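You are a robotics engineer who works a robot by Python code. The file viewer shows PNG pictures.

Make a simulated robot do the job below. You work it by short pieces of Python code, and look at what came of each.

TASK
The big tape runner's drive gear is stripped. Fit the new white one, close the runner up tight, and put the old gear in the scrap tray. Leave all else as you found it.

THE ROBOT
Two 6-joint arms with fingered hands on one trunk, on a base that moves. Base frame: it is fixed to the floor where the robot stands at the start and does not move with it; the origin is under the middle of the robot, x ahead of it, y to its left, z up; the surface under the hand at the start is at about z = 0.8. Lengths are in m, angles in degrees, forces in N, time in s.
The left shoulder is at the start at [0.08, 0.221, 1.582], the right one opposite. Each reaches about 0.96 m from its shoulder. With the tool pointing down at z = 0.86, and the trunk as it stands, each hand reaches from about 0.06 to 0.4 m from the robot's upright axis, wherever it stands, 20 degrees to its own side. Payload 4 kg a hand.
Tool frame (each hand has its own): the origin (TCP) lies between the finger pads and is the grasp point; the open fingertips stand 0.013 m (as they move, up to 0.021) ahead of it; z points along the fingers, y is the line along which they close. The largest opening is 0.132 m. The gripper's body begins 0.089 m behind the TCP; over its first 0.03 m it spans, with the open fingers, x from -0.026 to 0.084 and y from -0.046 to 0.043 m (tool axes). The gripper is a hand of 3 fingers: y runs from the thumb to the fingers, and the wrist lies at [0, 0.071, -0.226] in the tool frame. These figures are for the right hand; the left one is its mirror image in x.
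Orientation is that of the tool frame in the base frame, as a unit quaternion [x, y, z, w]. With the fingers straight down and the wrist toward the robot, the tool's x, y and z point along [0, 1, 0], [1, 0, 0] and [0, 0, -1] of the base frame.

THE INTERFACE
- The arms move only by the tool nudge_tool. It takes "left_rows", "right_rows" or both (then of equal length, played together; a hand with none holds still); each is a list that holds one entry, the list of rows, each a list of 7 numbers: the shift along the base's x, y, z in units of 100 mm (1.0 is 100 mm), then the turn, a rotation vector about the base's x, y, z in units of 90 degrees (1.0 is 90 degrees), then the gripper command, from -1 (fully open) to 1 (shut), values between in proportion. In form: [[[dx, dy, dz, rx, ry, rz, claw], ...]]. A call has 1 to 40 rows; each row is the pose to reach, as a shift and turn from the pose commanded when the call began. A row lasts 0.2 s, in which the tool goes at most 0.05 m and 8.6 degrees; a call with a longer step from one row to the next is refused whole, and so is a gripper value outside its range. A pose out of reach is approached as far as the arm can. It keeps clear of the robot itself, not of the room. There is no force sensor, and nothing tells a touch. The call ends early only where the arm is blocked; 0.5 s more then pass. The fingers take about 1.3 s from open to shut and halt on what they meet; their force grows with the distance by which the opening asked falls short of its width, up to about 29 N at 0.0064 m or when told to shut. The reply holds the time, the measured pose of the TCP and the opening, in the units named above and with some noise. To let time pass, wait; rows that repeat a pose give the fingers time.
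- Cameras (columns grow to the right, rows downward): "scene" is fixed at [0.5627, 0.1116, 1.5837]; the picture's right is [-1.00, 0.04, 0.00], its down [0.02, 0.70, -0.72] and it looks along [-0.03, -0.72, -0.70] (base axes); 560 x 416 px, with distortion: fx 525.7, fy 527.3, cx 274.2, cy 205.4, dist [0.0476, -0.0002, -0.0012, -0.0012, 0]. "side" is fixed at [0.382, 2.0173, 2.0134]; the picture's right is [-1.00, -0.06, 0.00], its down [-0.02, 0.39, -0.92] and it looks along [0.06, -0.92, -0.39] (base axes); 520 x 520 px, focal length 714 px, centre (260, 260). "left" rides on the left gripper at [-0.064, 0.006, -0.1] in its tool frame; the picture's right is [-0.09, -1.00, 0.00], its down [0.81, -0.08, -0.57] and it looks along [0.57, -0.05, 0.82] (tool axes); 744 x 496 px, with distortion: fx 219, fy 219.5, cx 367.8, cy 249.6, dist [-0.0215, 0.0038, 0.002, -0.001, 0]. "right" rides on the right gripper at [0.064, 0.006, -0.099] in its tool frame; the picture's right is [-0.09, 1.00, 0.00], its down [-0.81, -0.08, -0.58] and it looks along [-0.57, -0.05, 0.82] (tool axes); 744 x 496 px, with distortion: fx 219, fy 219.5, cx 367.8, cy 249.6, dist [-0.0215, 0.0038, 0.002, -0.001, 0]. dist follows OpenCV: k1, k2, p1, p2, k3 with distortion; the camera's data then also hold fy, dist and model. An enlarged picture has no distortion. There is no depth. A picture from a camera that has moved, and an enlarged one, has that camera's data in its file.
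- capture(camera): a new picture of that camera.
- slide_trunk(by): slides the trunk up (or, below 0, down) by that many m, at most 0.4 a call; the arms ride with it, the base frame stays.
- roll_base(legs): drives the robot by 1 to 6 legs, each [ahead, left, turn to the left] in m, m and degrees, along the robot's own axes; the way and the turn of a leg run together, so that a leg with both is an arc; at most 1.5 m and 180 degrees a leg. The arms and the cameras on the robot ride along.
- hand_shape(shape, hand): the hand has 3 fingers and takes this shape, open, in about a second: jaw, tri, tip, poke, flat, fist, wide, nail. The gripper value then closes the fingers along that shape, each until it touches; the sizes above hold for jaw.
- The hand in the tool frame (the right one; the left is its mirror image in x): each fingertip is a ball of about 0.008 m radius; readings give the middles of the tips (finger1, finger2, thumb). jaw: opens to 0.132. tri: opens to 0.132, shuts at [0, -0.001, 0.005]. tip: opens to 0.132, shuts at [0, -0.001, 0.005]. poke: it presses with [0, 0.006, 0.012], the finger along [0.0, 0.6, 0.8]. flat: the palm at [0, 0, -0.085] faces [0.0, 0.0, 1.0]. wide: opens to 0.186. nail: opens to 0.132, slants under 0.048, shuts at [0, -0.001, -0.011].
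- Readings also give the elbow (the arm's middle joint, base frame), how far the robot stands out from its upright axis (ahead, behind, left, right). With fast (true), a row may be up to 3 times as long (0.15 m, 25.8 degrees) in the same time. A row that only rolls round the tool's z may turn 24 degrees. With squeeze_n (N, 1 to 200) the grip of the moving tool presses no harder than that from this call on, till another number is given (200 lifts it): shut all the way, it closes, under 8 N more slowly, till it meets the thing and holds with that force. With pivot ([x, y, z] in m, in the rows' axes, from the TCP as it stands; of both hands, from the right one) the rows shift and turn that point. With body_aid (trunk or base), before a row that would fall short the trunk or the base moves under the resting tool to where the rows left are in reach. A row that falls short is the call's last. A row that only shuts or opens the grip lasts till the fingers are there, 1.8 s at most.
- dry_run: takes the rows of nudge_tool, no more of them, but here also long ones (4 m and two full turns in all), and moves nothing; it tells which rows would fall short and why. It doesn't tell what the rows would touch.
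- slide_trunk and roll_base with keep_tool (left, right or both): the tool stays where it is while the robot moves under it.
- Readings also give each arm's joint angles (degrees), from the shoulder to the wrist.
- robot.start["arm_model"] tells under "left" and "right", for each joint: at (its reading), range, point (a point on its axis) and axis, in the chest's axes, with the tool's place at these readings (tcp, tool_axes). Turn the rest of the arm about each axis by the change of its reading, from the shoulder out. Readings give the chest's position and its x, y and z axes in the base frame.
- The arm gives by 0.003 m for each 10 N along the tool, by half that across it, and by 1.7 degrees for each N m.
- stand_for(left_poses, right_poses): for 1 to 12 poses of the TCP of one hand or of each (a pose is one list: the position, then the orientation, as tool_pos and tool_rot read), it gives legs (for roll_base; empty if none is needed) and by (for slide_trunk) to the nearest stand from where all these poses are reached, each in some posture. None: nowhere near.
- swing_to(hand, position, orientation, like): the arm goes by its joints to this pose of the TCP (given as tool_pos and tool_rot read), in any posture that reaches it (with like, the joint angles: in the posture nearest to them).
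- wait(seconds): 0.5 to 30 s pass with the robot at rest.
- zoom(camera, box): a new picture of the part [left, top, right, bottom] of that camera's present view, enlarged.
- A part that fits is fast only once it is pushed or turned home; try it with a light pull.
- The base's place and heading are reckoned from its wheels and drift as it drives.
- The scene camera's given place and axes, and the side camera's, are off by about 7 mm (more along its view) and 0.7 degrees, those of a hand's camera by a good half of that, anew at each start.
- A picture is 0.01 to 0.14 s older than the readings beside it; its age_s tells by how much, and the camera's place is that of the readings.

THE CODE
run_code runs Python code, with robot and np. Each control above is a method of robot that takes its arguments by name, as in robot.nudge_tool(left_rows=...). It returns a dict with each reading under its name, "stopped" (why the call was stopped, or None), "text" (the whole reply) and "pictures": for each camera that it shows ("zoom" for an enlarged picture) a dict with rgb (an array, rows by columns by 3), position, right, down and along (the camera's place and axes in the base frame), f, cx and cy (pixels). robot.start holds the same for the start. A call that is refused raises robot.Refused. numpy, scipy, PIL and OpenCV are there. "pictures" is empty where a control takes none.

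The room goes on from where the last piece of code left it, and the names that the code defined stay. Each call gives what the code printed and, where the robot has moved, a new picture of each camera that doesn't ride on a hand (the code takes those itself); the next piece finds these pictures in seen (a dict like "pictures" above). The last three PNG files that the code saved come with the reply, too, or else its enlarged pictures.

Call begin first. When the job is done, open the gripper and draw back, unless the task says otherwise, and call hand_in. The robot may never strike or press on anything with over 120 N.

Request:
begin()

```text
The code runs in /workdir/runs/start0.
clock: 0.0
left_tool_pos: [0.4877, -0.0617, 0.9371]
left_tool_rot: [0.707, 0.707, 0.0, -0.002]
left_grip_width: 0.132
left_shape: jaw
left_fingertips: [[-0.0121, 0.073, 0.005], [0.012, 0.0747, 0.0054], [-0.0006, -0.0745, 0.0037]]
left_joint angles: [-30.6, 31.8, 0.0, 44.2, 20.4, -110.5, 31.8]
left_elbow: [0.2787, 0.1052, 1.2848]
right_tool_pos: [0.3914, -0.5293, 0.9352]
right_tool_rot: [0.707, 0.707, 0.0, -0.001]
right_grip_width: 0.1321
right_shape: jaw
right_fingertips: [[0.0118, 0.074, 0.0058], [-0.0116, 0.0749, 0.0051], [0.0006, -0.0748, 0.0038]]
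right_joint angles: [38.9, 18.0, 0.0, 66.1, -26.4, -114.6, -43.4]
right_elbow: [0.1996, -0.3175, 1.2358]
trunk travel left (down, up): [-0.834, 0.006]
robot x, y, heading: [-0.0007, -0.0011, 0.0]
stands out: [0.624, 0.29, 0.317, 0.585]
chest position: [0.0042, -0.002, 1.5819]
chest axes: [[1.0, 0.0, -0.0025], [0.0, 1.0, 0.0015], [0.0025, -0.0015, 1.0]]
at 0 s; pictures: scene, side
```

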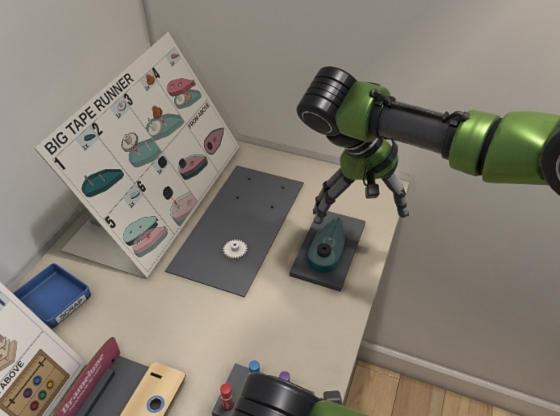

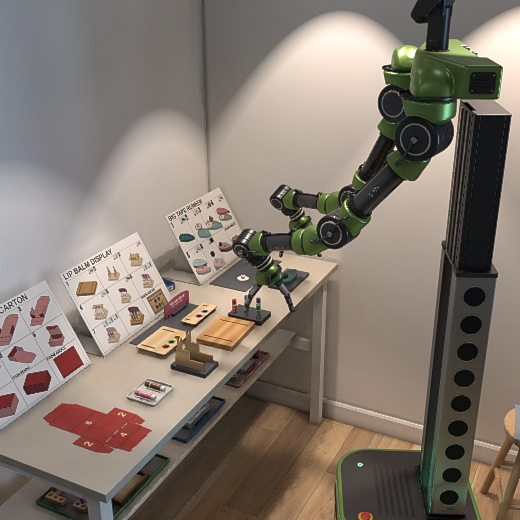

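```python
from PIL import Image
import cv2
def save(p,name,scale=1):
    im=Image.fromarray(p['rgb'] if isinstance(p,dict) else p)
    if scale!=1: im=im.resize((int(im.width*scale),int(im.height*scale)),Image.LANCZOS)
    im.save(name)
r=robot.zoom(camera='scene',box=[25,25,255,285]); save(r['pictures']['zoom'],'a.png',1.5); print(r['text'], r['pictures']['zoom']['rgb'].shape)
r=robot.zoom(camera='scene',box=[280,200,380,300]); save(r['pictures']['zoom'],'b.png',1.5)
r=robot.zoom(camera='scene',box=[160,150,320,310]); save(r['pictures']['zoom'],'c.png',1.5)
print(robot.start.keys()); print(robot.start['arm_model'])
```

```text
1.60 times; it has an f, cx and cy of its own (414, 560, 3)
dict_keys(['stopped', 'text', 'clock', 'left_tool_pos', 'left_tool_rot', 'left_grip_width', 'left_shape', 'left_fingertips', 'left_joint angles', 'left_elbow', 'right_tool_pos', 'right_tool_rot', 'right_grip_width', 'right_shape', 'right_fingertips', 'right_joint angles', 'right_elbow', 'trunk travel left (down, up)', 'robot x, y, heading', 'stands out', 'chest position', 'chest axes', 'pictures', 'arm_model'])
{'left': {'at': [-30.6, 31.81, 0.0, 44.15, 20.41, -110.47, 31.78], 'range': [[-107.0, 107.0], [-66.0, 124.0], [0.0, 0.0], [2.0, 147.0], [-164.0, 164.0], [-115.0, 115.0], [-172.0, 172.0]], 'point': [[0.0758, 0.2234, 0.1036], [0.076, 0.2233, 0.0], [0.1273, 0.1929, -0.0954], [0.2747, 0.1058, -0.298], [0.3583, 0.0563, -0.3611], [0.5526, -0.0586, -0.4168], [0.5079, -0.0587, -0.4707]], 'axis': [[-0.0025, 0.0015, 1.0], [-0.509, -0.8608, 0.0], [0.0, 0.0, 0.0], [-0.509, -0.8608, 0.0], [-0.8357, 0.4942, 0.2397], [-0.4051, -0.8493, 0.3385], [0.6397, 0.0013, 0.7686]], 'slides': [False, False, False, False, False, False, False], 'tcp': [0.4828, -0.059, -0.6427], 'tool_axes': [[0.0004, 1.0, -0.002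], [1.0, -0.0004, 0.004], [0.004, -0.002, -1.0]]}, 'right': {'at': [38.93, 17.96, 0.0, 66.09, -26.35, -114.62, -43.43], 'range': [[-107.0, 107.0], [-66.0, 124.0], [0.0, 0.0], [2.0, 147.0], [-164.0, 164.0], [-115.0, 115.0], [-172.0, 172.0]], 'point': [[0.0758, -0.2182, 0.1043], [0.076, -0.2184, 0.0007], [0.1033, -0.2404, -0.1062], [0.1949, -0.3143, -0.3439], [0.2767, -0.3803, -0.3927], [0.4567, -0.5256, -0.4161], [0.4119, -0.5258, -0.4699]], 'axis': [[0.0025, -0.0015, -1.0], [-0.6283, -0.778, -0.0004], [0.0, 0.0, 0.0], [-0.6283, -0.778, -0.0004], [0.774, -0.6251, -0.1007], [-0.5283, -0.7254, 0.4413], [-0.6396, -0.0017, -0.7687]], 'slides': [False, False, False, False, False, False, False], 'tcp': [0.3869, -0.5261, -0.642], 'tool_axes': [[-0.0001, 1.0, -0.0021], [1.0, 0.0001, 0.0041], [0.0041, -0.0021, -1.0]]}}
at 0 s; pictures: a.png, b.png, c.png
```

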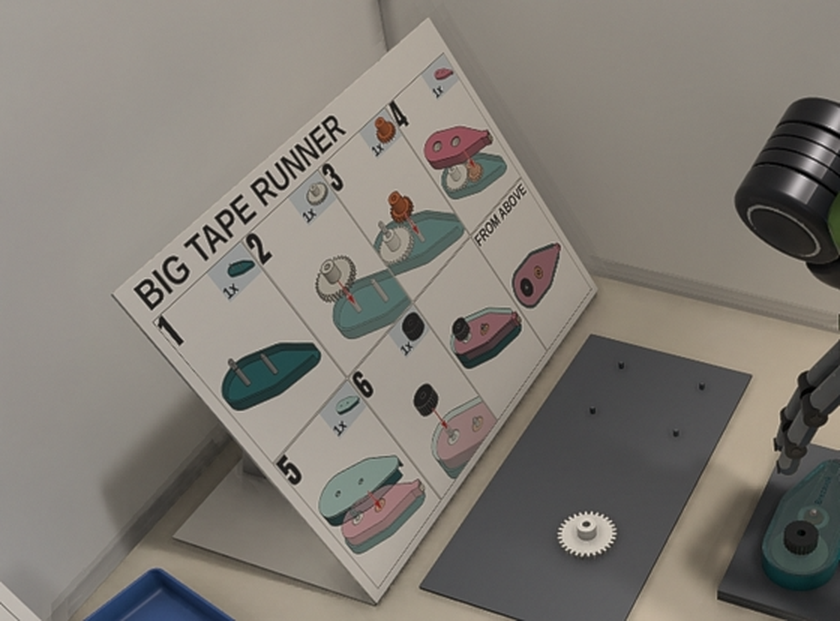

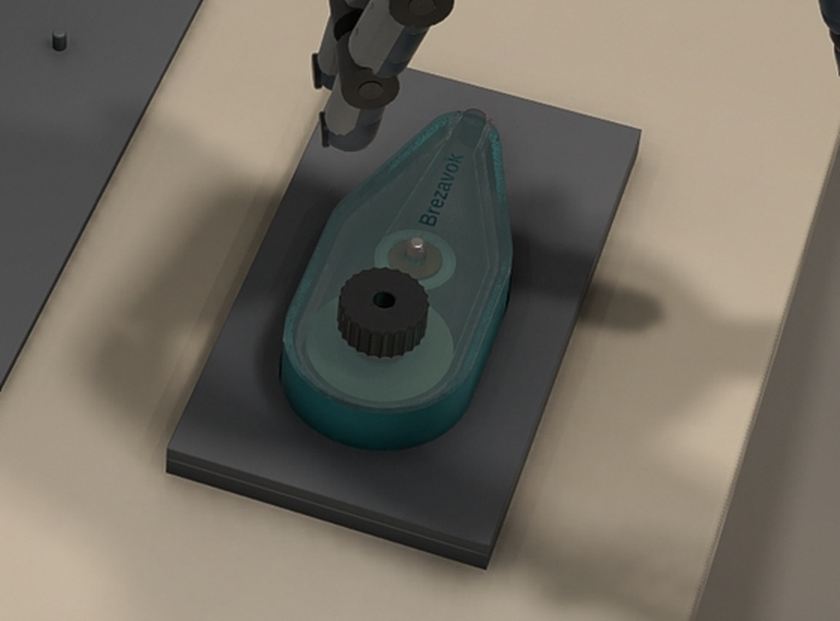

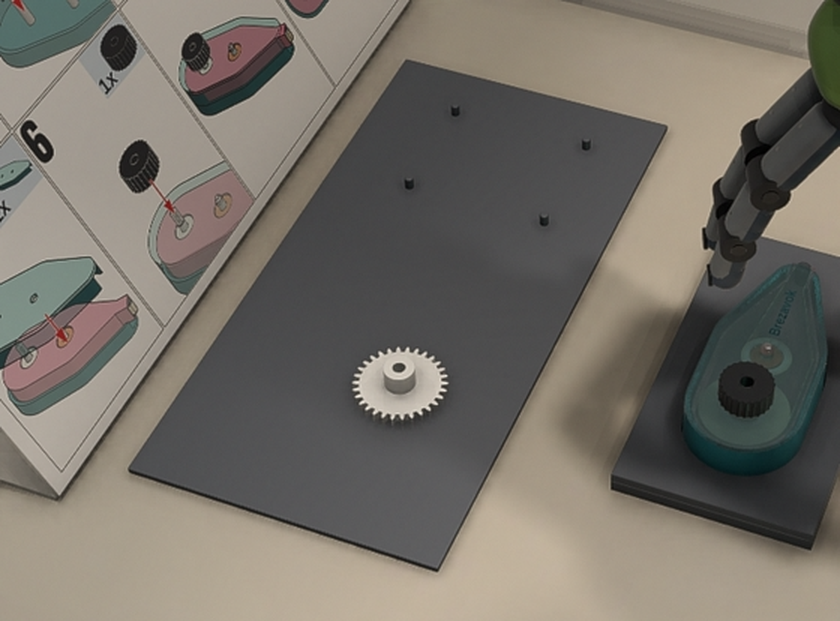

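```python
r=robot.zoom(camera='scene',box=[75,100,175,200]); save(r['pictures']['zoom'],'a.png',1.8)
r=robot.zoom(camera='scene',box=[140,45,240,145]); save(r['pictures']['zoom'],'b.png',1.8)
r=robot.zoom(camera='scene',box=[110,150,230,270]); save(r['pictures']['zoom'],'c.png',1.8)
```

```text
at 0 s; pictures: a.png, b.png, c.png
```

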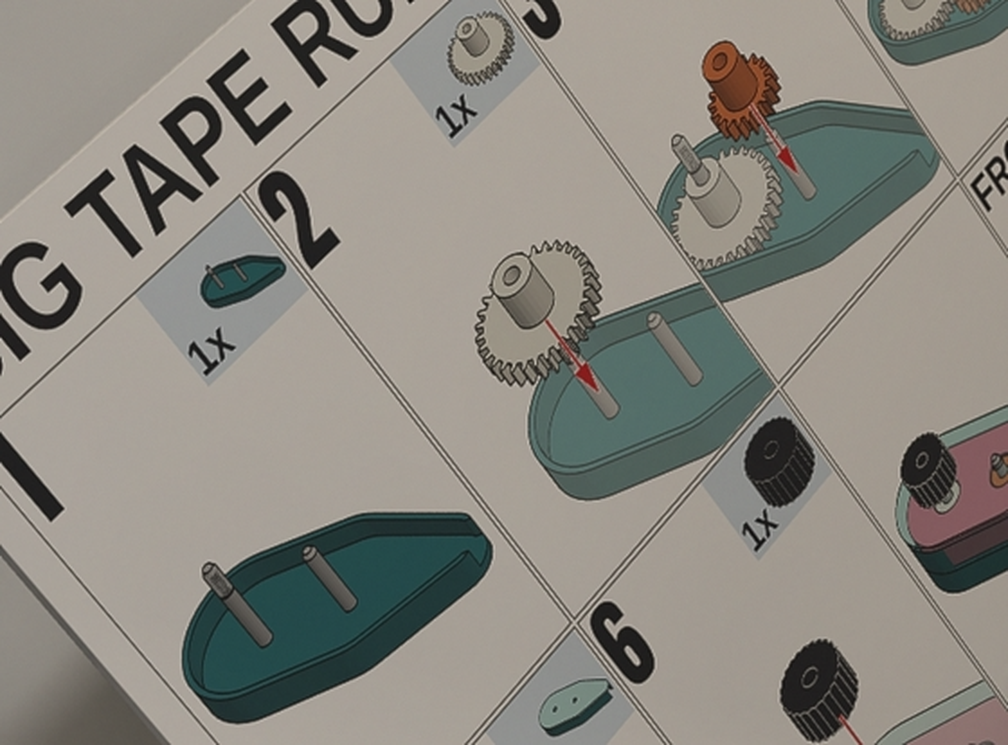

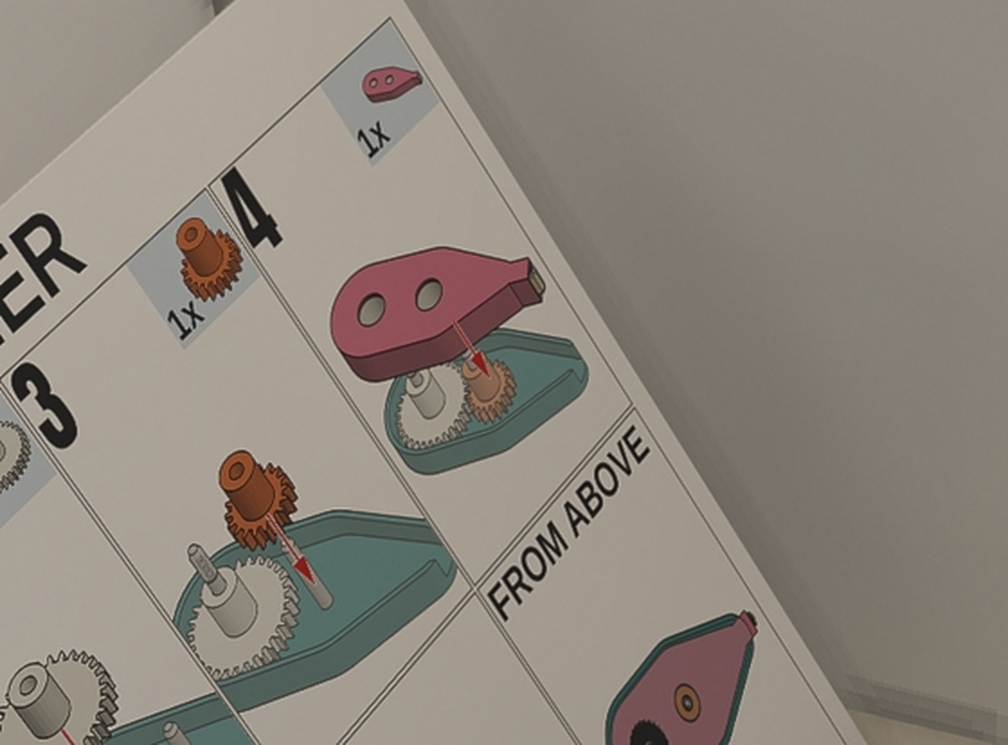

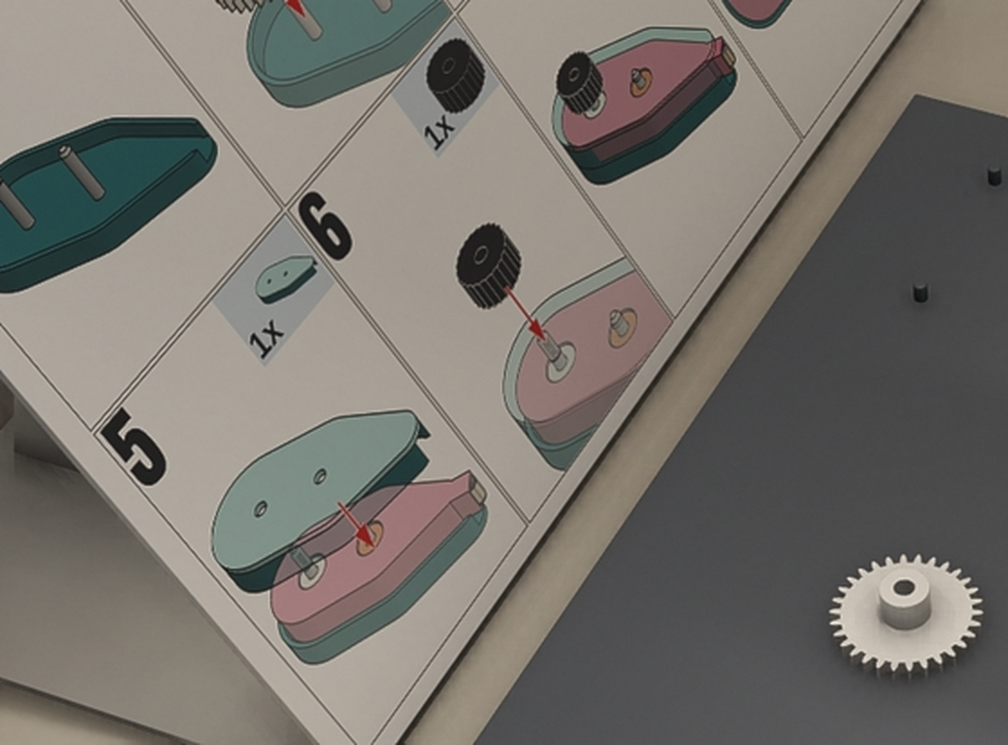

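```python
r=robot.capture(camera='right'); save(r['pictures']['right'],'a.png',1.5); print(r['text']); print({k:v for k,v in r['pictures']['right'].items() if k!='rgb'})
r=robot.capture(camera='left'); save(r['pictures']['left'],'b.png',1.5)
r=robot.zoom(camera='side',box=[150,170,350,370]); save(r['pictures']['zoom'],'c.png',1.8)
```

```text
taken
{'position': array([ 0.3978, -0.4639,  1.0336]), 'right': array([ 0.9957, -0.093 , -0.0013]), 'down': array([-0.0754, -0.8155,  0.5738]), 'along': array([-0.0544, -0.5713, -0.819 ]), 'f': 219.0, 'cx': 367.8, 'cy': 249.6, 'fy': 219.5, 'dist': array([-0.0215,  0.0038,  0.002 , -0.001 ,  0.    ]), 'model': 'radial', 'age_s': 0.04}
at 0 s; pictures: a.png, b.png, c.png
```

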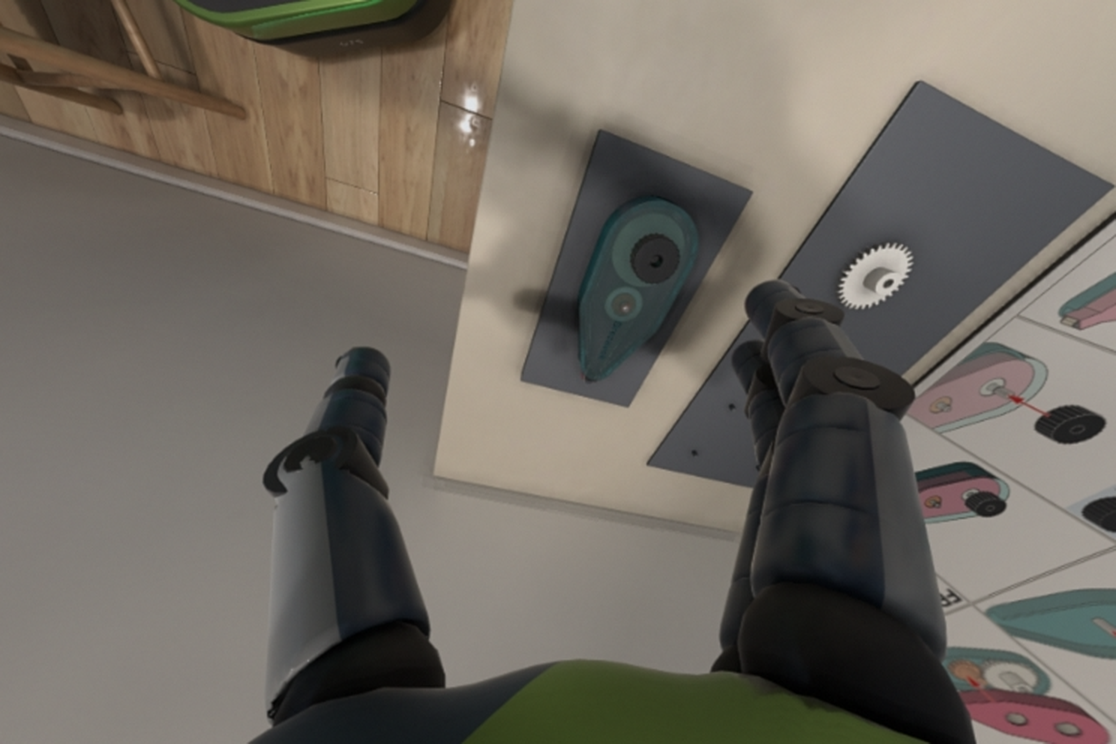

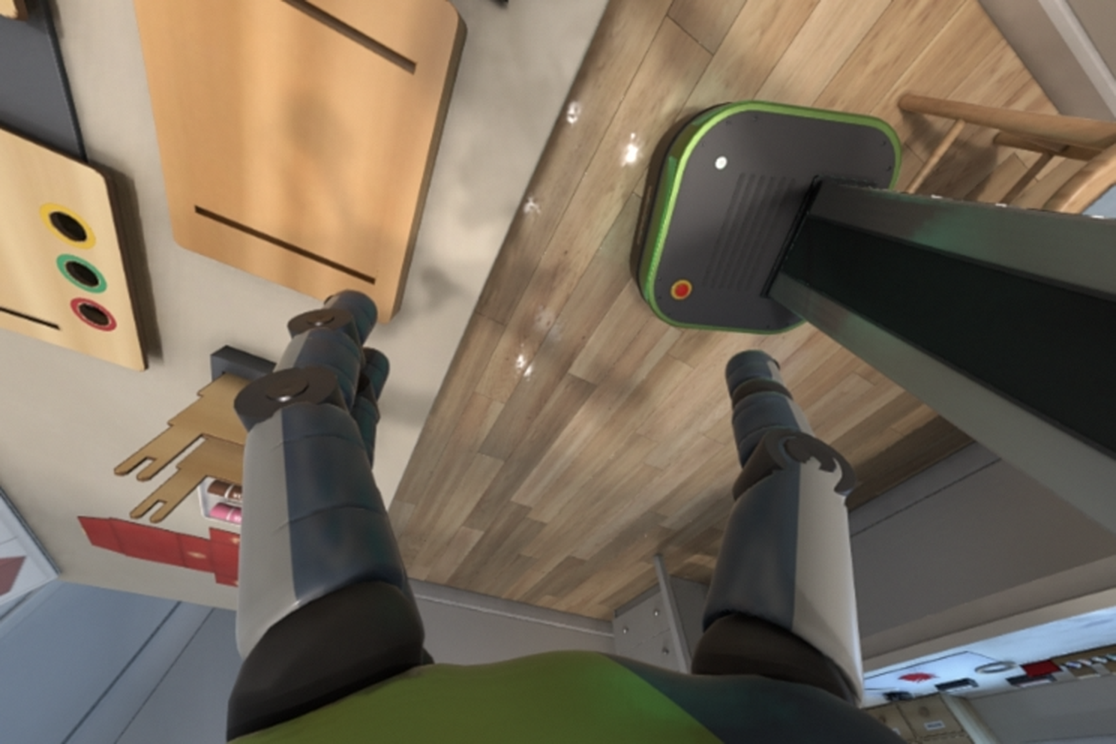

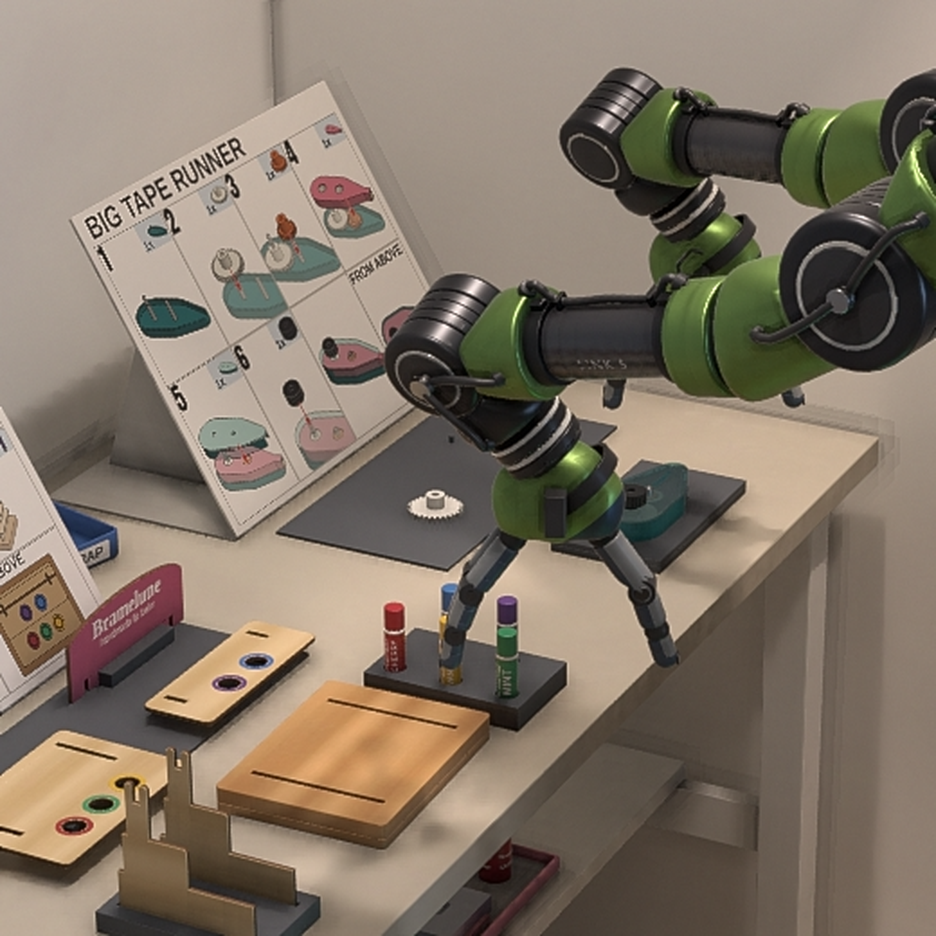

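```python
import time
from scipy.spatial.transform import Rotation as R
r=robot.zoom(camera='right',box=[345,115,500,270]); save(r['pictures']['zoom'],'a.png',1.5); print(r['text']);print({k:v for k,v in r['pictures']['zoom'].items() if k!='rgb'}, r['pictures']['zoom']['rgb'].shape)
r=robot.zoom(camera='scene',box=[295,215,365,280]); save(r['pictures']['zoom'],'b.png',1.8); print(r['text']);print({k:v for k,v in r['pictures']['zoom'].items() if k!='rgb'})
r=robot.zoom(camera='side',box=[255,255,325,305]); save(r['pictures']['zoom'],'c.png',1.8)
print(r.keys())
def ray(p,u,v):
    fx=p['f']; fy=p.get('fy',fx)
    if 'dist' in p and p['dist'] is not None and np.any(np.array(p['dist'])!=0):
        K=np.array([[fx,0,p['cx']],[0,fy,p['cy']],[0,0,1]])
        x,y=cv2.undistortPoints(np.array([[[u,v]]],float),K,np.array(p['dist'],float))[0,0]
    else: x,y=(u-p['cx'])/fx,(v-p['cy'])/fy
    d=np.array(p['right'])*x+np.array(p['down'])*y+np.array(p['along'])
    return np.array(p['position']),d/np.linalg.norm(d)
def onz(p,u,v,z):
    o,d=ray(p,u,v); return o+d*(z-o[2])/d[2]
def tri(rays):
    A=np.zeros((3,3));b=np.zeros(3)
    for o,d in rays:
        M=np.eye(3)-np.outer(d,d);A+=M;b+=M@o
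    x=np.linalg.solve(A,b)
    return x,[np.linalg.norm(np.cross(x-o,d)) for o,d in rays]
S0=robot.start['pictures']['scene']; print({k:v for k,v in S0.items() if k!='rgb'})
H0=robot.capture(camera='right')['pictures']['right']
for n,a,b in [('knob',(324,250.5),(657/1.5,260/1.5)),('gearhub',(236,243),(888/1.5,284/1.5)),('matcorner',(243.6,297),(921/1.5,81/1.5)),('nestc',(339,291),(600/1.5,130/1.5)),('nestc2',(289.7,272.5),(752/1.5,191/1.5)),('post',(329.7,239.3),(626/1.5,307/1.5))]:
    print(n,tri([ray(S0,*a),ray(H0,*b)]))
```

```text
3.18 times; it has an f, cx and cy of its own
{'position': array([ 0.3978, -0.4639,  1.0336]), 'right': array([ 0.9957, -0.093 , -0.0013]), 'down': array([-0.0754, -0.8155,  0.5738]), 'along': array([-0.0544, -0.5713, -0.819 ]), 'f': 695.7, 'cx': 194.3, 'cy': 435.6, 'age_s': 0.04} (500, 744, 3)
6.39 times; it has an f, cx and cy of its own
{'position': array([0.5627, 0.1116, 1.5837]), 'right': array([-0.9994,  0.035 ,  0.    ]), 'down': array([ 0.0244,  0.6968, -0.7168]), 'along': array([-0.0251, -0.7164, -0.6973]), 'f': 3356.8, 'cx': -76.5, 'cy': -61.3, 'age_s': 0.095}
dict_keys(['stopped', 'text', '7.43 times; it has an f, cx and cy of its own', 'pictures'])
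{'position': array([0.5627, 0.1116, 1.5837]), 'right': array([-0.9994,  0.035 ,  0.    ]), 'down': array([ 0.0244,  0.6968, -0.7168]), 'along': array([-0.0251, -0.7164, -0.6973]), 'f': 525.7, 'cx': 274.2, 'cy': 205.4, 'fy': 527.3, 'dist': array([ 0.0476, -0.0002, -0.0012, -0.0012,  0.    ]), 'model': 'radial', 'age_s': 0.095}
knob (array([ 0.44959169, -0.5197315 ,  0.85156387]), [np.float64(0.0006983962067834032), np.float64(0.0006983962067832443)])
gearhub (array([ 0.61097992, -0.55806141,  0.8298646 ]), [np.float64(0.0035251413806318462), np.float64(0.0035251413806319273)])
matcorner (array([ 0.59691109, -0.45191491,  0.80669252]), [np.float64(0.0015356644474053866), np.float64(0.0015356644474050867)])
nestc (array([ 0.42519531, -0.45858726,  0.80925376]), [np.float64(0.0002340650161112366), np.float64(0.00023406501611118475)])
nestc2 (array([ 0.51224792, -0.49553815,  0.81885546]), [np.float64(0.0008279969020128061), np.float64(0.0008279969020127678)])
post (array([ 0.43494992, -0.54776297,  0.84934322]), [np.float64(0.00046078254372835154), np.float64(0.0004607825437282127)])
at 0 s; pictures: a.png, b.png, c.png
```

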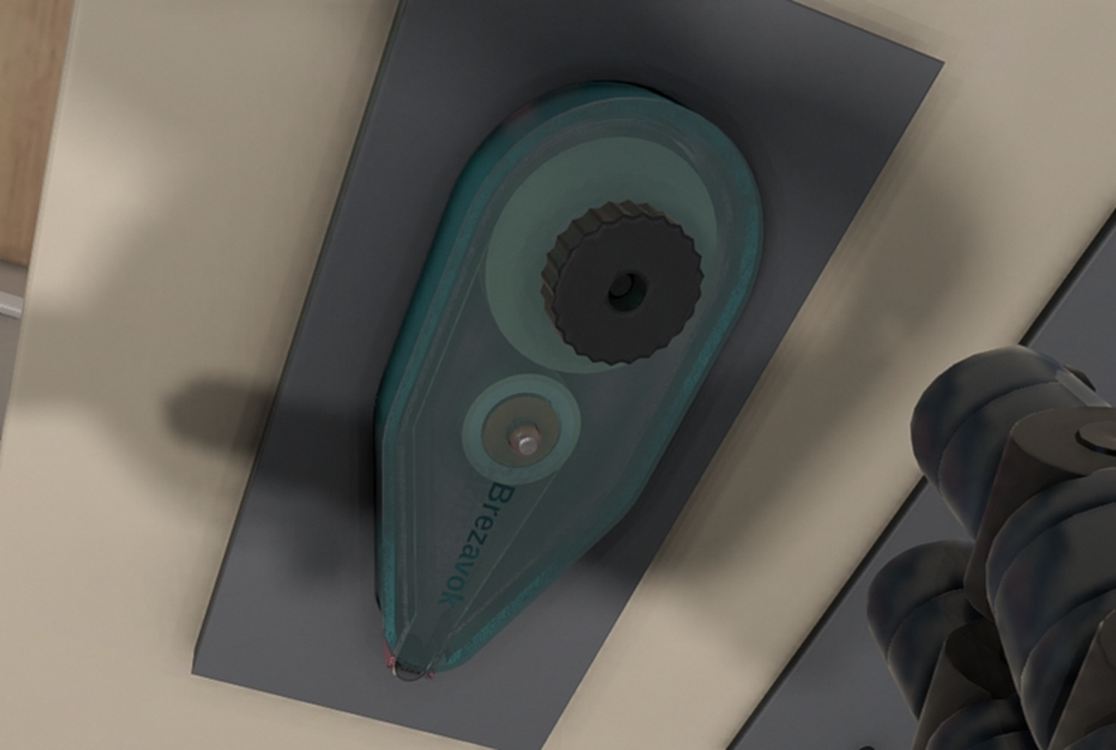

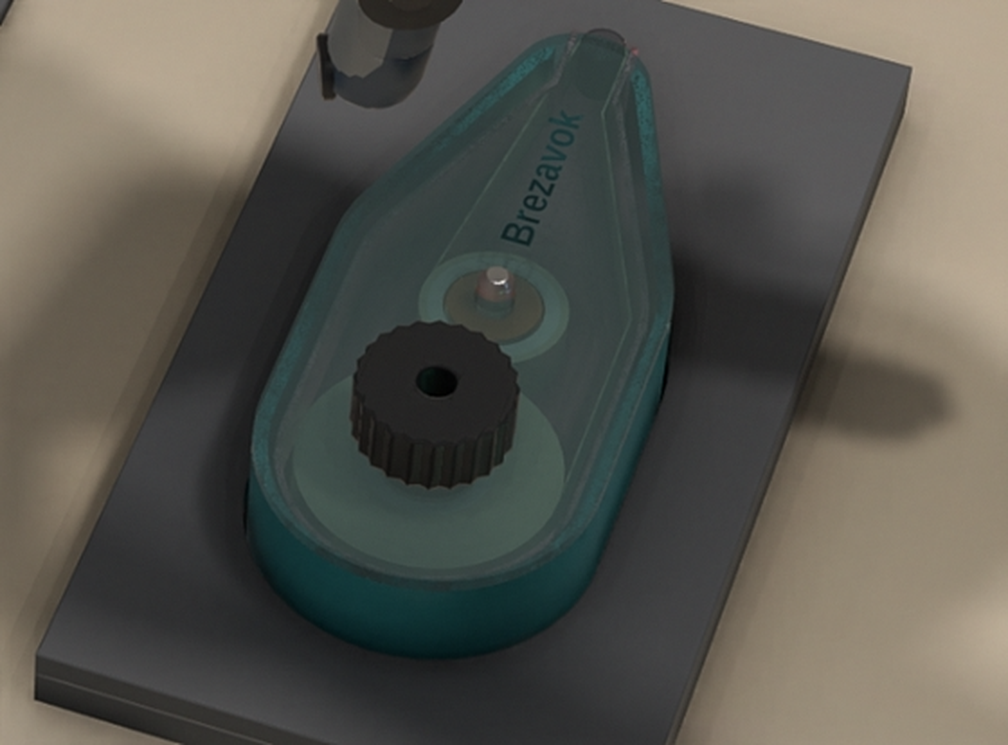

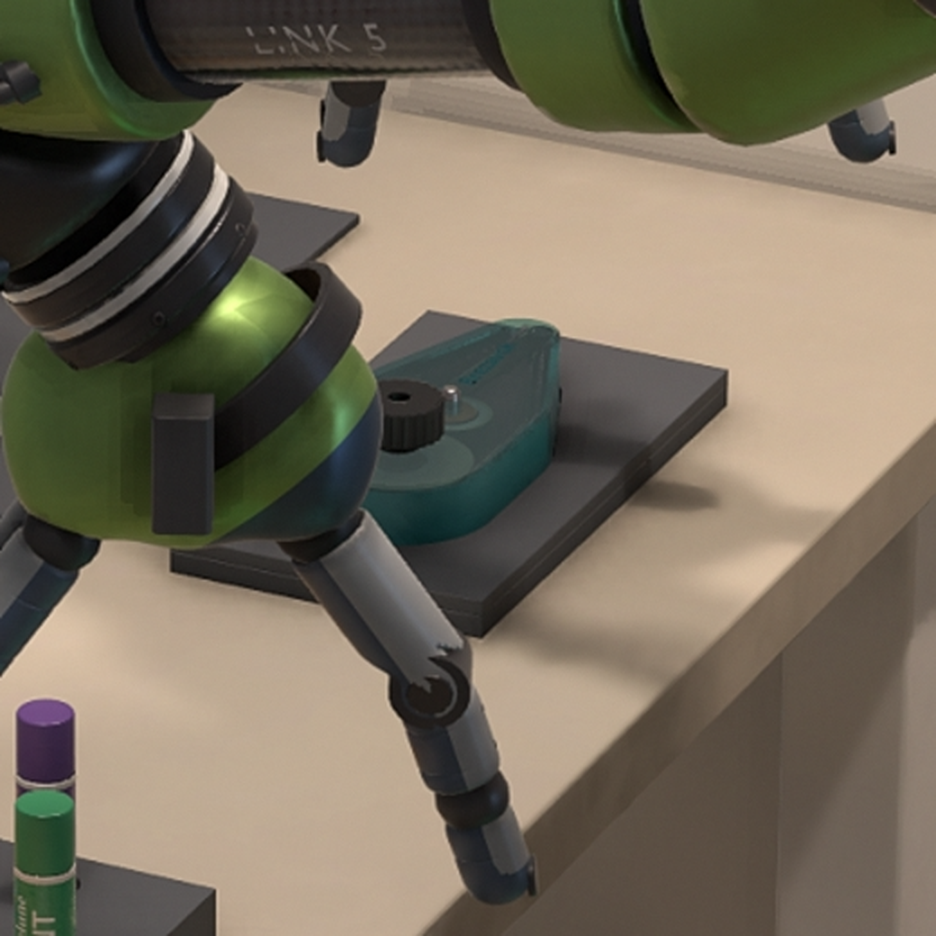

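```python
for n,a,z in [('tray c',(52,293),0.81),('tray1',(52,264),0.825),('tray2',(90,290),0.825),('tray3',(52,325),0.825),('tray4',(13,293),0.825),('mat1',(165.5,271.5),0.803),('mat2',(243.6,297),0.803),('mat3',(303,183),0.803),('mat4',(236.5,165.5),0.803),('edge1',(413,178),0.8),('edge2',(347,392),0.8),('boardL',(146,277),0.8),('boardR',(239,147),0.8),('peg1',(248.5,178),0.806),('peg2',(282.5,186.5),0.806),('peg3',(236.5,197),0.806),('peg4',(271.5,206.5),0.806),('balm',(254,366),0.87),('balm2',(284,376),0.87)]:
    print(n,onz(S0,*a,z).round(3))
Sd=robot.start['pictures']['side']
print('board top L',tri([ray(S0,35,149),ray(Sd,165,216)]))
print('board top R',tri([ray(S0,168,32),ray(Sd,220,187.3)]))
AM=robot.start['arm_model']
def fk(side,q,full=False):
    m=AM[side]; T=np.eye(4); pts=[]
    for i in range(7):
        a=np.array(m['axis'][i]); 
        pts.append(T[:3,:3]@np.array(m['point'][i])+T[:3,3])
        if np.linalg.norm(a)<.5: continue
        a=a/np.linalg.norm(a); Rm=R.from_rotvec(a*np.radians(q[i]-m['at'][i])).as_matrix(); p=np.array(m['point'][i])
        Ti=np.eye(4);Ti[:3,:3]=Rm;Ti[:3,3]=p-Rm@p; T=T@Ti
    pos=T[:3,:3]@np.array(m['tcp'])+T[:3,3]; Rt=T[:3,:3]@np.array(m['tool_axes']).T
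    return (pos,Rt,pts) if full else (pos,Rt)
print(fk('right',AM['right']['at'],True))
print(fk('right',[0,0,0,0,0,0,0],True))
r=robot.zoom(camera='scene',box=[0,240,120,340]); save(r['pictures']['zoom'],'a.png',1.5)
r=robot.zoom(camera='side',box=[260,300,520,520]); save(r['pictures']['zoom'],'b.png',1.5)
```

```text
tray c [ 0.939 -0.473  0.81 ]
tray1 [ 0.949 -0.528  0.825]
tray2 [ 0.868 -0.466  0.825]
tray3 [ 0.914 -0.396  0.825]
tray4 [ 0.999 -0.465  0.825]
mat1 [ 0.745 -0.52   0.803]
mat2 [ 0.598 -0.456  0.803]
mat3 [ 0.468 -0.759  0.803]
mat4 [ 0.617 -0.825  0.803]
edge1 [ 0.219 -0.771  0.8  ]
edge2 [ 0.435 -0.273  0.8  ]
boardL [ 0.781 -0.511  0.8  ]
boardR [ 0.612 -0.898  0.8  ]
peg1 [ 0.589 -0.777  0.806]
peg2 [ 0.514 -0.746  0.806]
peg3 [ 0.615 -0.716  0.806]
peg4 [ 0.541 -0.684  0.806]
balm [ 0.579 -0.283  0.87 ]
balm2 [ 0.535 -0.266  0.87 ]
board top L (array([ 0.89944387, -0.5234162 ,  1.09745115]), [np.float64(0.005769393719432754), np.float64(0.005769393719432569)])
board top R (array([ 0.72897179, -0.83593889,  1.12147518]), [np.float64(0.00022743393078656404), np.float64(0.00022743393078664806)])
(array([ 0.3869, -0.5261, -0.642 ]), array([[-1.0e-04,  1.0e+00,  4.1e-03],
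       [ 1.0e+00,  1.0e-04, -2.1e-03],
       [-2.1e-03,  4.1e-03, -1.0e+00]]), [array([ 0.0758, -0.2182,  0.1043]), array([ 0.076 , -0.2184,  0.0007]), array([ 0.1033, -0.2404, -0.1062]), array([ 0.1949, -0.3143, -0.3439]), array([ 0.2767, -0.3803, -0.3927]), array([ 0.4567, -0.5256, -0.4161]), array([ 0.4119, -0.5258, -0.4699])])
(array([ 0.16936431, -0.21979081, -0.9343732 ]), array([[-1.11699916e-04,  7.64410733e-01,  6.44743874e-01],
       [ 1.00000129e+00,  9.46054738e-04, -9.59018874e-04],
       [-1.34826247e-03,  6.44741930e-01, -7.64411955e-01]]), [array([ 0.0758, -0.2182,  0.1043]), array([ 0.07604113, -0.21842717,  0.00070014]), array([ 0.07638737, -0.21860251, -0.11180208]), array([ 0.11494877, -0.2190301 , -0.3742252 ]), array([ 0.07726453, -0.2191715 , -0.48380876]), array([ 0.07790341, -0.21949189, -0.71631498]), array([ 0.07812124, -0.2196653 , -0.78632528])])
at 0 s; pictures: a.png, b.png
```

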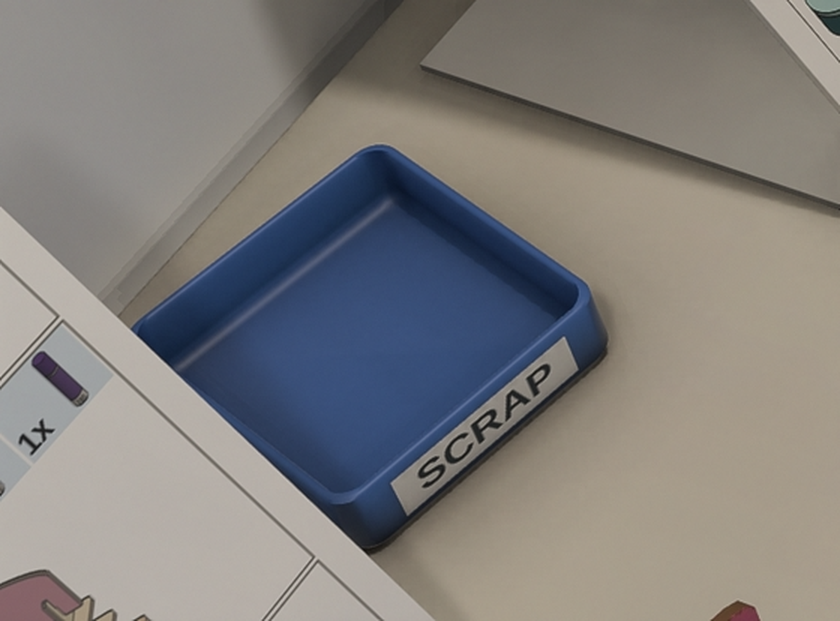

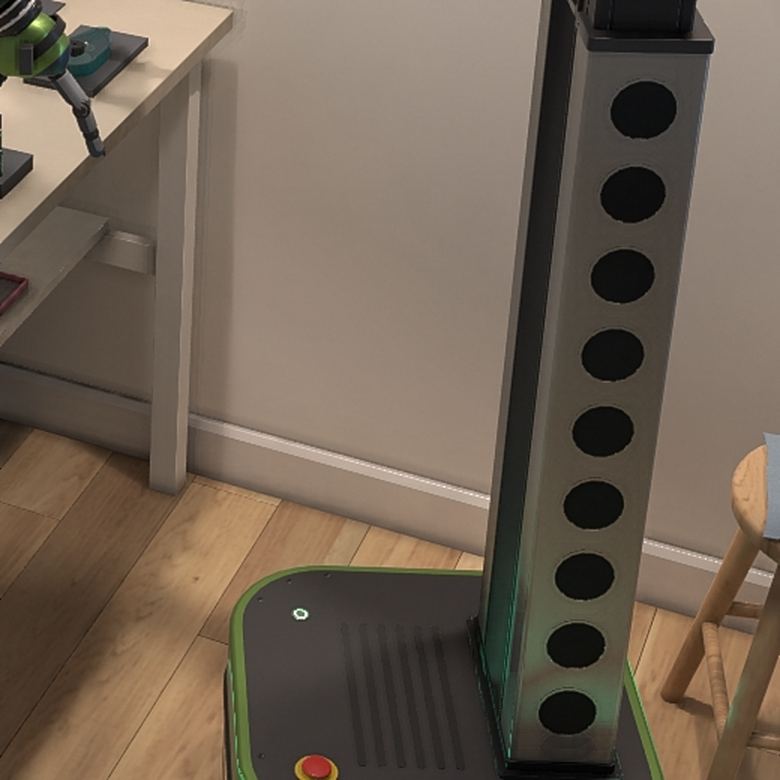

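```python
from scipy.optimize import least_squares
R0=np.array([[0,1,0],[1,0,0],[0,0,-1.]])
def Rz(a): return R.from_euler('z',a,degrees=True).as_matrix()
def Ryaw(a): return Rz(a)@R0
IDX=[0,1,3,4,5,6]
def ik(side,pos,Rt,q0,chest=(0.0042,-0.002,1.5819),head=0):
    pc=Rz(-head)@(np.array(pos)-np.array(chest)); Rc=Rz(-head)@Rt
    rg=np.array(AM[side]['range'])[IDX]
    def f(x):
        q=np.zeros(7);q[IDX]=x;p,Rr=fk(side,q)
        return np.r_[(p-pc)*1000,R.from_matrix(Rr@Rc.T).as_rotvec()*200]
    x0=np.clip(np.array(q0)[IDX],rg[:,0]+1e-3,rg[:,1]-1e-3)
    s=least_squares(f,x0,bounds=(rg[:,0],rg[:,1]),max_nfev=40)
    q=np.zeros(7);q[IDX]=s.x
    return q,np.linalg.norm(s.fun)
t=time.time()
for cz in [1.58,1.48,1.38,1.28]:
    print('chest',cz)
    for sgn in (1,-1):
        q=AM['right']['at']
        for a in range(0,sgn*271,sgn*30):
            q,e=ik('right',[0.45,-0.52,0.85],Ryaw(a),q,chest=(0.004,-0.002,cz))
            print('  ',a,q.round(0),round(e,1))
print(time.time()-t)
```

```text
chest 1.58
   0 [ 34.  40.   0.  12. -21. -86. -26.] 9.2
   30 [ 31.  44.   0.   2. -36. -72. -42.] 2.5
   60 [ 30.  43.   0.   2. -49. -61. -59.] 21.1
   90 [ 30.  41.   0.   2. -58. -45. -78.] 41.4
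   120 [  34.   41.    0.    2.  -53.  -24. -109.] 57.8
   150 [  36.   40.    0.    2.  -13.  -12. -172.] 66.1
   180 [  47.   41.    0.    2. -121.   37.  -93.] 48.9
   210 [  48.   42.    0.    2. -127.   55. -114.] 29.3
   240 [  47.   43.    0.    2. -138.   68. -131.] 9.5
   270 [  45.   40.    0.   12. -153.   83. -146.] 4.5
   0 [ 34.  40.   0.  12. -21. -86. -26.] 9.2
   -30 [ 38.  41.   0.  12.  -5. -90.  -6.] 15.7
   -60 [ 42.  41.   0.  12.  12. -89.  14.] 14.0
   -90 [ 45.  40.   0.  12.  27. -83.  34.] 4.4
   -120 [ 47.  43.   0.   2.  42. -68.  49.] 9.6
   -150 [ 48.  42.   0.   2.  53. -55.  66.] 29.3
   -180 [ 47.  41.   0.   2.  58. -37.  87.] 48.9
   -210 [ 41.  41.   0.   2.  33. -16. 139.] 61.2
   -240 [ 44.  39.   0.   2.  21.  -9. 172.] 78.0
   -270 [ 30.  41.   0.   2. 123.  45. 102.] 41.4
chest 1.48
   0 [  34.   26.    0.   56.  -23. -115.  -38.] 0.0
   30 [  32.   21.    0.   64.  -36. -104.  -64.] 0.0
   60 [ 30.  14.   0.  73. -40. -88. -89.] 0.0
   90 [  32.    8.    0.   81.  -36.  -70. -115.] 0.0
   120 [  35.    5.    0.   86.  -19.  -55. -149.] 0.0
   150 [  34.    3.    0.   87.  -10.  -49. -172.] 41.8
   180 [  25.   -2.    0.   86.  -24.  -37. -172.] 125.6
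   210 [  25.   -8.    0.   76.  -51.   -4. -172.] 194.3
   240 [  47.   18.    0.   68. -142.   98. -106.] 0.0
   270 [  45.   24.    0.   59. -151.  111. -131.] 0.0
   0 [  34.   26.    0.   56.  -23. -115.  -38.] 0.0
   -30 [  38.   33.    0.   41.   -6. -115.   -9.] 16.2
   -60 [  42.   31.    0.   47.   13. -115.   20.] 13.0
   -90 [  45.   24.    0.   59.   29. -111.   49.] 0.0
   -120 [ 47.  18.   0.  68.  38. -98.  74.] 0.0
   -150 [ 47.  12.   0.  77.  39. -81.  99.] 0.0
   -180 [ 45.   7.   0.  83.  31. -63. 127.] 0.0
   -210 [ 41.   4.   0.  87.   9. -52. 166.] 0.0
   -240 [ 47.   2.   0.  87.  15. -46. 172.] 76.3
   -270 [ 55.  -4.   0.  84.  32. -28. 172.] 155.9
chest 1.38
   0 [  35.   17.    0.   81.  -28. -115.  -49.] 63.8
   30 [  32.   19.    0.   83.  -39. -115.  -76.] 9.5
   60 [  30.   14.    0.   90.  -41. -101. -100.] 0.0
   90 [  32.    9.    0.   97.  -33.  -84. -125.] 0.0
   120 [  35.    5.    0.  102.  -16.  -71. -155.] 0.0
   150 [  34.    3.    0.  103.   -8.  -65. -172.] 48.8
   180 [  25.   -3.    0.  104.  -19.  -54. -172.] 140.0
   210 [  18.  -14.    0.  101.  -42.  -24. -172.] 218.5
   240 [  47.   18.    0.   85. -139.  111.  -95.] 0.0
   270 [  44.   18.    0.   82. -147.  115. -119.] 44.2
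   0 [  35.   17.    0.   81.  -28. -115.  -49.] 63.8
   -30 [  38.   16.    0.   81.   -7. -115.  -13.] 93.9
   -60 [  41.   16.    0.   81.   16. -115.   28.] 85.9
   -90 [  44.   18.    0.   82.   33. -115.   61.] 44.2
   -120 [  47.   18.    0.   85.   41. -111.   85.] 0.0
   -150 [ 47.  12.   0.  93.  39. -94. 109.] 0.0
   -180 [ 45.   7.   0.  99.  28. -78. 136.] 0.0
   -210 [ 41.   5.   0. 103.   7. -68. 169.] 0.0
   -240 [ 47.   2.   0. 104.  12. -62. 172.] 85.9
   -270 [ 57.  -7.   0. 104.  26. -45. 172.] 173.8
chest 1.28
   0 [  35.   12.    0.  102.  -33. -115.  -58.] 111.3
   30 [  32.   17.    0.  100.  -44. -115.  -88.] 53.3
   60 [  30.   18.    0.  102.  -44. -112. -111.] 0.0
   90 [  32.   14.    0.  109.  -33.  -97. -134.] 0.0
   120 [  35.   10.    0.  113.  -16.  -86. -160.] 0.0
   150 [  36.    8.    0.  115.   -5.  -82. -172.] 54.7
   180 [  31.    6.    0.  116.   -5.  -78. -172.] 150.6
   210 [  15.  -16.    0.  119.  -35.  -39. -172.] 239.4
   240 [  47.   18.    0.  100. -135.  115.  -83.] 27.8
   270 [  44.   14.    0.  101. -141.  115. -108.] 89.9
   0 [  35.   12.    0.  102.  -33. -115.  -58.] 111.3
   -30 [  39.    7.    0.  105.   -9. -115.  -15.] 144.4
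   -60 [  40.    8.    0.  104.   20. -115.   34.] 135.6
   -90 [  44.   14.    0.  101.   39. -115.   72.] 89.9
   -120 [  47.   18.    0.  100.   45. -115.   97.] 27.8
   -150 [  47.   16.    0.  105.   41. -106.  120.] 0.0
   -180 [ 45.  12.   0. 111.  27. -92. 143.] 0.0
   -210 [ 41.  10.   0. 114.   7. -84. 171.] 0.0
   -240 [ 44.   8.   0. 115.   4. -81. 172.] 93.1
   -270 [ 52.   1.   0. 118.  11. -71. 172.] 188.7
2.7666096687316895
at 0 s; pictures: none, as the robot has not moved
```

```python
LAST={}
CMD={s:dict(p=np.array(robot.start[s+'_tool_pos']),R=R.from_quat(robot.start[s+'_tool_rot']).as_matrix(),g=-1.0) for s in('left','right')}
def upd(r):
    global LAST
    if 'right_tool_pos' in r: LAST=r
    return r
def mpose(side='right',r=None):
    r=r or LAST
    return np.array(r[side+'_tool_pos']),R.from_quat(r[side+'_tool_rot']).as_matrix()
def rows_to(side,poses,g):
    c=CMD[side]; rows=[]
    for k,(p,Rm) in enumerate(poses):
        gg=g[k] if isinstance(g,(list,np.ndarray)) else g
        rows.append([float(x) for x in np.r_[(p-c['p'])*10,R.from_matrix(Rm@c['R'].T).as_rotvec()/(np.pi/2),gg]])
    return rows
def interp(side,p,Rm,step=0.03,ang=7,n=None):
    c=CMD[side]; p=np.array(p,float); rv=R.from_matrix(Rm@c['R'].T).as_rotvec()
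    n=n or max(1,int(np.ceil(np.linalg.norm(p-c['p'])/step)),int(np.ceil(np.degrees(np.linalg.norm(rv))/ang)))
    return [(c['p']+(p-c['p'])*k/n,R.from_rotvec(rv*k/n).as_matrix()@c['R']) for k in range(1,n+1)]
def play(side,poses,g=None,**kw):
    c=CMD[side]; g=c['g'] if g is None else g
    gl=list(g) if isinstance(g,(list,np.ndarray)) else [g]*len(poses)
    i=0
    while i<len(poses):
        j=i+1
        while j<len(poses) and j-i<40 and np.degrees(R.from_matrix(poses[j][1]@c['R'].T).magnitude())<170: j+=1
        r=upd(robot.nudge_tool(**{side+'_rows':[rows_to(side,poses[i:j],gl[i:j])]},**kw))
        c['p'],c['R'],c['g']=np.array(poses[j-1][0]),np.array(poses[j-1][1]),gl[j-1]
        mp,mR=mpose(side)
        if r['stopped'] or np.linalg.norm(mp-c['p'])>0.008:
            print('!! stopped/short',r['stopped'],r['text'][:600]); return r
        i=j
    return r
def move(p=None,Rm=None,side='right',g=None,step=0.03,ang=7,n=None,**kw):
    c=CMD[side]
    return play(side,interp(side,c['p'] if p is None else p,c['R'] if Rm is None else Rm,step,ang,n),g,**kw)
def dry(p,Rm,side='right'):
    return robot.dry_run(**{side+'_rows':[rows_to(side,interp(side,p,Rm,0.04,8),CMD[side]['g'])]})['text']
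def st(side='right'):
    mp,mR=mpose(side);c=CMD[side]
    print(side,'meas',mp.round(4),'err mm',((mp-c['p'])*1000).round(1),'rot err',np.degrees(R.from_matrix(mR@c['R'].T).as_rotvec()).round(2),'w',LAST[side+'_grip_width'],'q',LAST[side+'_joint angles'],'chest',LAST['chest position'],'t',LAST['clock'])
print(dry([0.28,0.25,0.95],Ryaw(0),'left'))
r=move([0.28,0.25,0.95],Ryaw(0),'left'); print(r['text']); st('left')
```

```text
left hand would fall short: row 1, 2, 3, 4, 5, 6, 7, 8, 9, 10 (row 1: joint 5 at its end (1 is at the shoulder); short by 0.004 m and 0.0 degrees; no clear posture reaches the last pose from here; it does with the base 0.141 m ahead and 0.141 to the left; it does with the tool turned by [0.0, -15.0, 0.0] degrees about the base axes; with body_aid the robot looks for a place from which the rows are in reach)
left fingertips at the last pose, as now bent (base frame): [[0.353, 0.239, 0.945], [0.353, 0.263, 0.945], [0.204, 0.251, 0.946]]
!! stopped/short None clock: 0.8
left_tool_pos: [0.4665, -0.0295, 0.9344]
left_tool_rot: [0.707, 0.707, 0.0, 0.0]
left_grip_width: 0.132
left_shape: jaw
left_fingertips: [[-0.0121, 0.073, 0.005], [0.012, 0.0747, 0.0054], [-0.0006, -0.0745, 0.0037]]
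left_joint angles: [-28.7, 24.1, 0.0, 56.4, 20.0, -115.4, 31.7]
left_elbow: [0.2437, 0.1329, 1.2517]
left hand out of reach, approached as far as the arm can: row 2 (row 2: joint 5 at its end (1 is at the shoulder); short by 0.02 m and 0.0 degrees)
right_tool_pos: [0.3903, -0.5283, 0.9367]
right_tool_rot: [0.707, 0.707, 0.0, -0.001]
right_grip_width: 0.1321
right_shape: 
clock: 0.8
left_tool_pos: [0.4665, -0.0295, 0.9344]
left_tool_rot: [0.707, 0.707, 0.0, 0.0]
left_grip_width: 0.132
left_shape: jaw
left_fingertips: [[-0.0121, 0.073, 0.005], [0.012, 0.0747, 0.0054], [-0.0006, -0.0745, 0.0037]]
left_joint angles: [-28.7, 24.1, 0.0, 56.4, 20.0, -115.4, 31.7]
left_elbow: [0.2437, 0.1329, 1.2517]
left hand out of reach, approached as far as the arm can: row 2 (row 2: joint 5 at its end (1 is at the shoulder); short by 0.02 m and 0.0 degrees)
right_tool_pos: [0.3903, -0.5283, 0.9367]
right_tool_rot: [0.707, 0.707, 0.0, -0.001]
right_grip_width: 0.1321
right_shape: jaw
right_fingertips: [[0.0118, 0.074, 0.0058], [-0.0116, 0.0749, 0.0051], [0.0006, -0.0748, 0.0038]]
right_joint angles: [38.9, 18.1, 0.0, 65.8, -26.3, -114.6, -43.4]
right_elbow: [0.1996, -0.317, 1.2361]
left joints allow a turn about the tool's z of: [0.0, -140.0]
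trunk travel left (down, up): [-0.834, 0.006]
robot x, y, heading: [-0.0007, -0.0011, 0.0]
stands out: [0.603, 0.29, 0.317, 0.584]
chest position: [0.0023, -0.0007, 1.5806]
chest axes: [[1.0, -0.0001, -0.0016], [0.0001, 1.0, 0.0005], [0.0016, -0.0005, 1.0]]
left meas [ 0.4665 -0.0295  0.9344] err mm [ 186.5 -279.5  -15.6] rot err [0. 0. 0.] w 0.132 q [-28.7, 24.1, 0.0, 56.4, 20.0, -115.4, 31.7] chest [0.0023, -0.0007, 1.5806] t 0.8
at 1 s; pictures: scene, side
```

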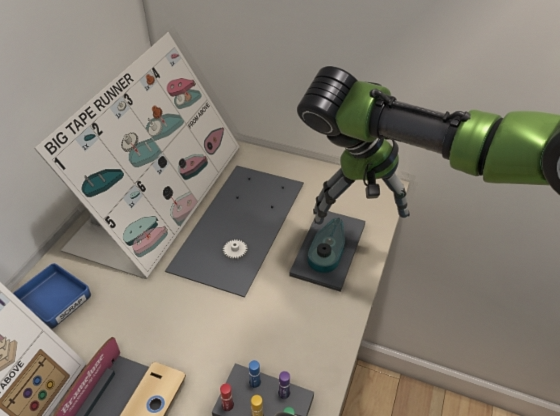

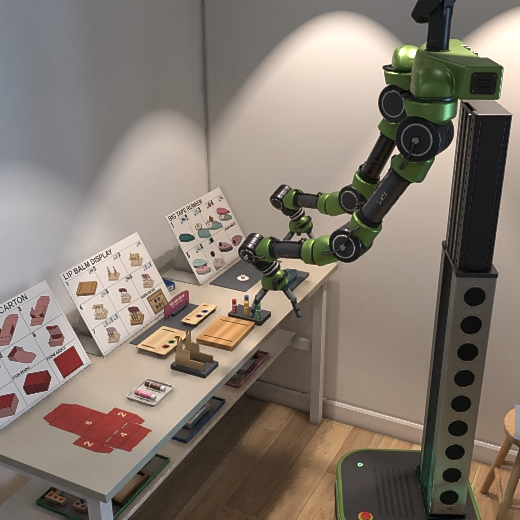

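```python
def sync(side='right'):
    CMD[side]['p'],CMD[side]['R']=mpose(side)
sync('left')
def Ry(a): return R.from_euler('y',a,degrees=True).as_matrix()
def Rx(a): return R.from_euler('x',a,degrees=True).as_matrix()
def drypath(poses,side='right'):
    return robot.dry_run(**{side+'_rows':[rows_to(side,poses,CMD[side]['g'])]})['text']
print(dry(CMD['left']['p']+[0.0,0.01,0.03],Ry(-30)@Ryaw(0),'left'))
print(dry([0.33,0.33,0.97],Ry(-35)@Ryaw(0),'left'))
```

```text
every row is in reach
left fingertips at the last pose, as now bent (base frame): [[0.531, -0.031, 0.999], [0.531, -0.007, 0.999], [0.402, -0.019, 0.925]]
left hand would fall short: row 1, 2, 3, 4, 5, 6, 7, 8, 9, 10 (row 1: joint 5 at its end (1 is at the shoulder); short by 0.036 m and 3.0 degrees; no clear posture reaches the last pose from here; it does with the base 0.0 m ahead and 0.1 to the left; it does with the tool turned by [0.0, 15.0, 0.0] degrees about the base axes; with body_aid the robot looks for a place from which the rows are in reach)
left fingertips at the last pose, as now bent (base frame): [[0.391, 0.318, 1.011], [0.391, 0.342, 1.011], [0.269, 0.33, 0.926]]
at 1 s; pictures: scene, side
```

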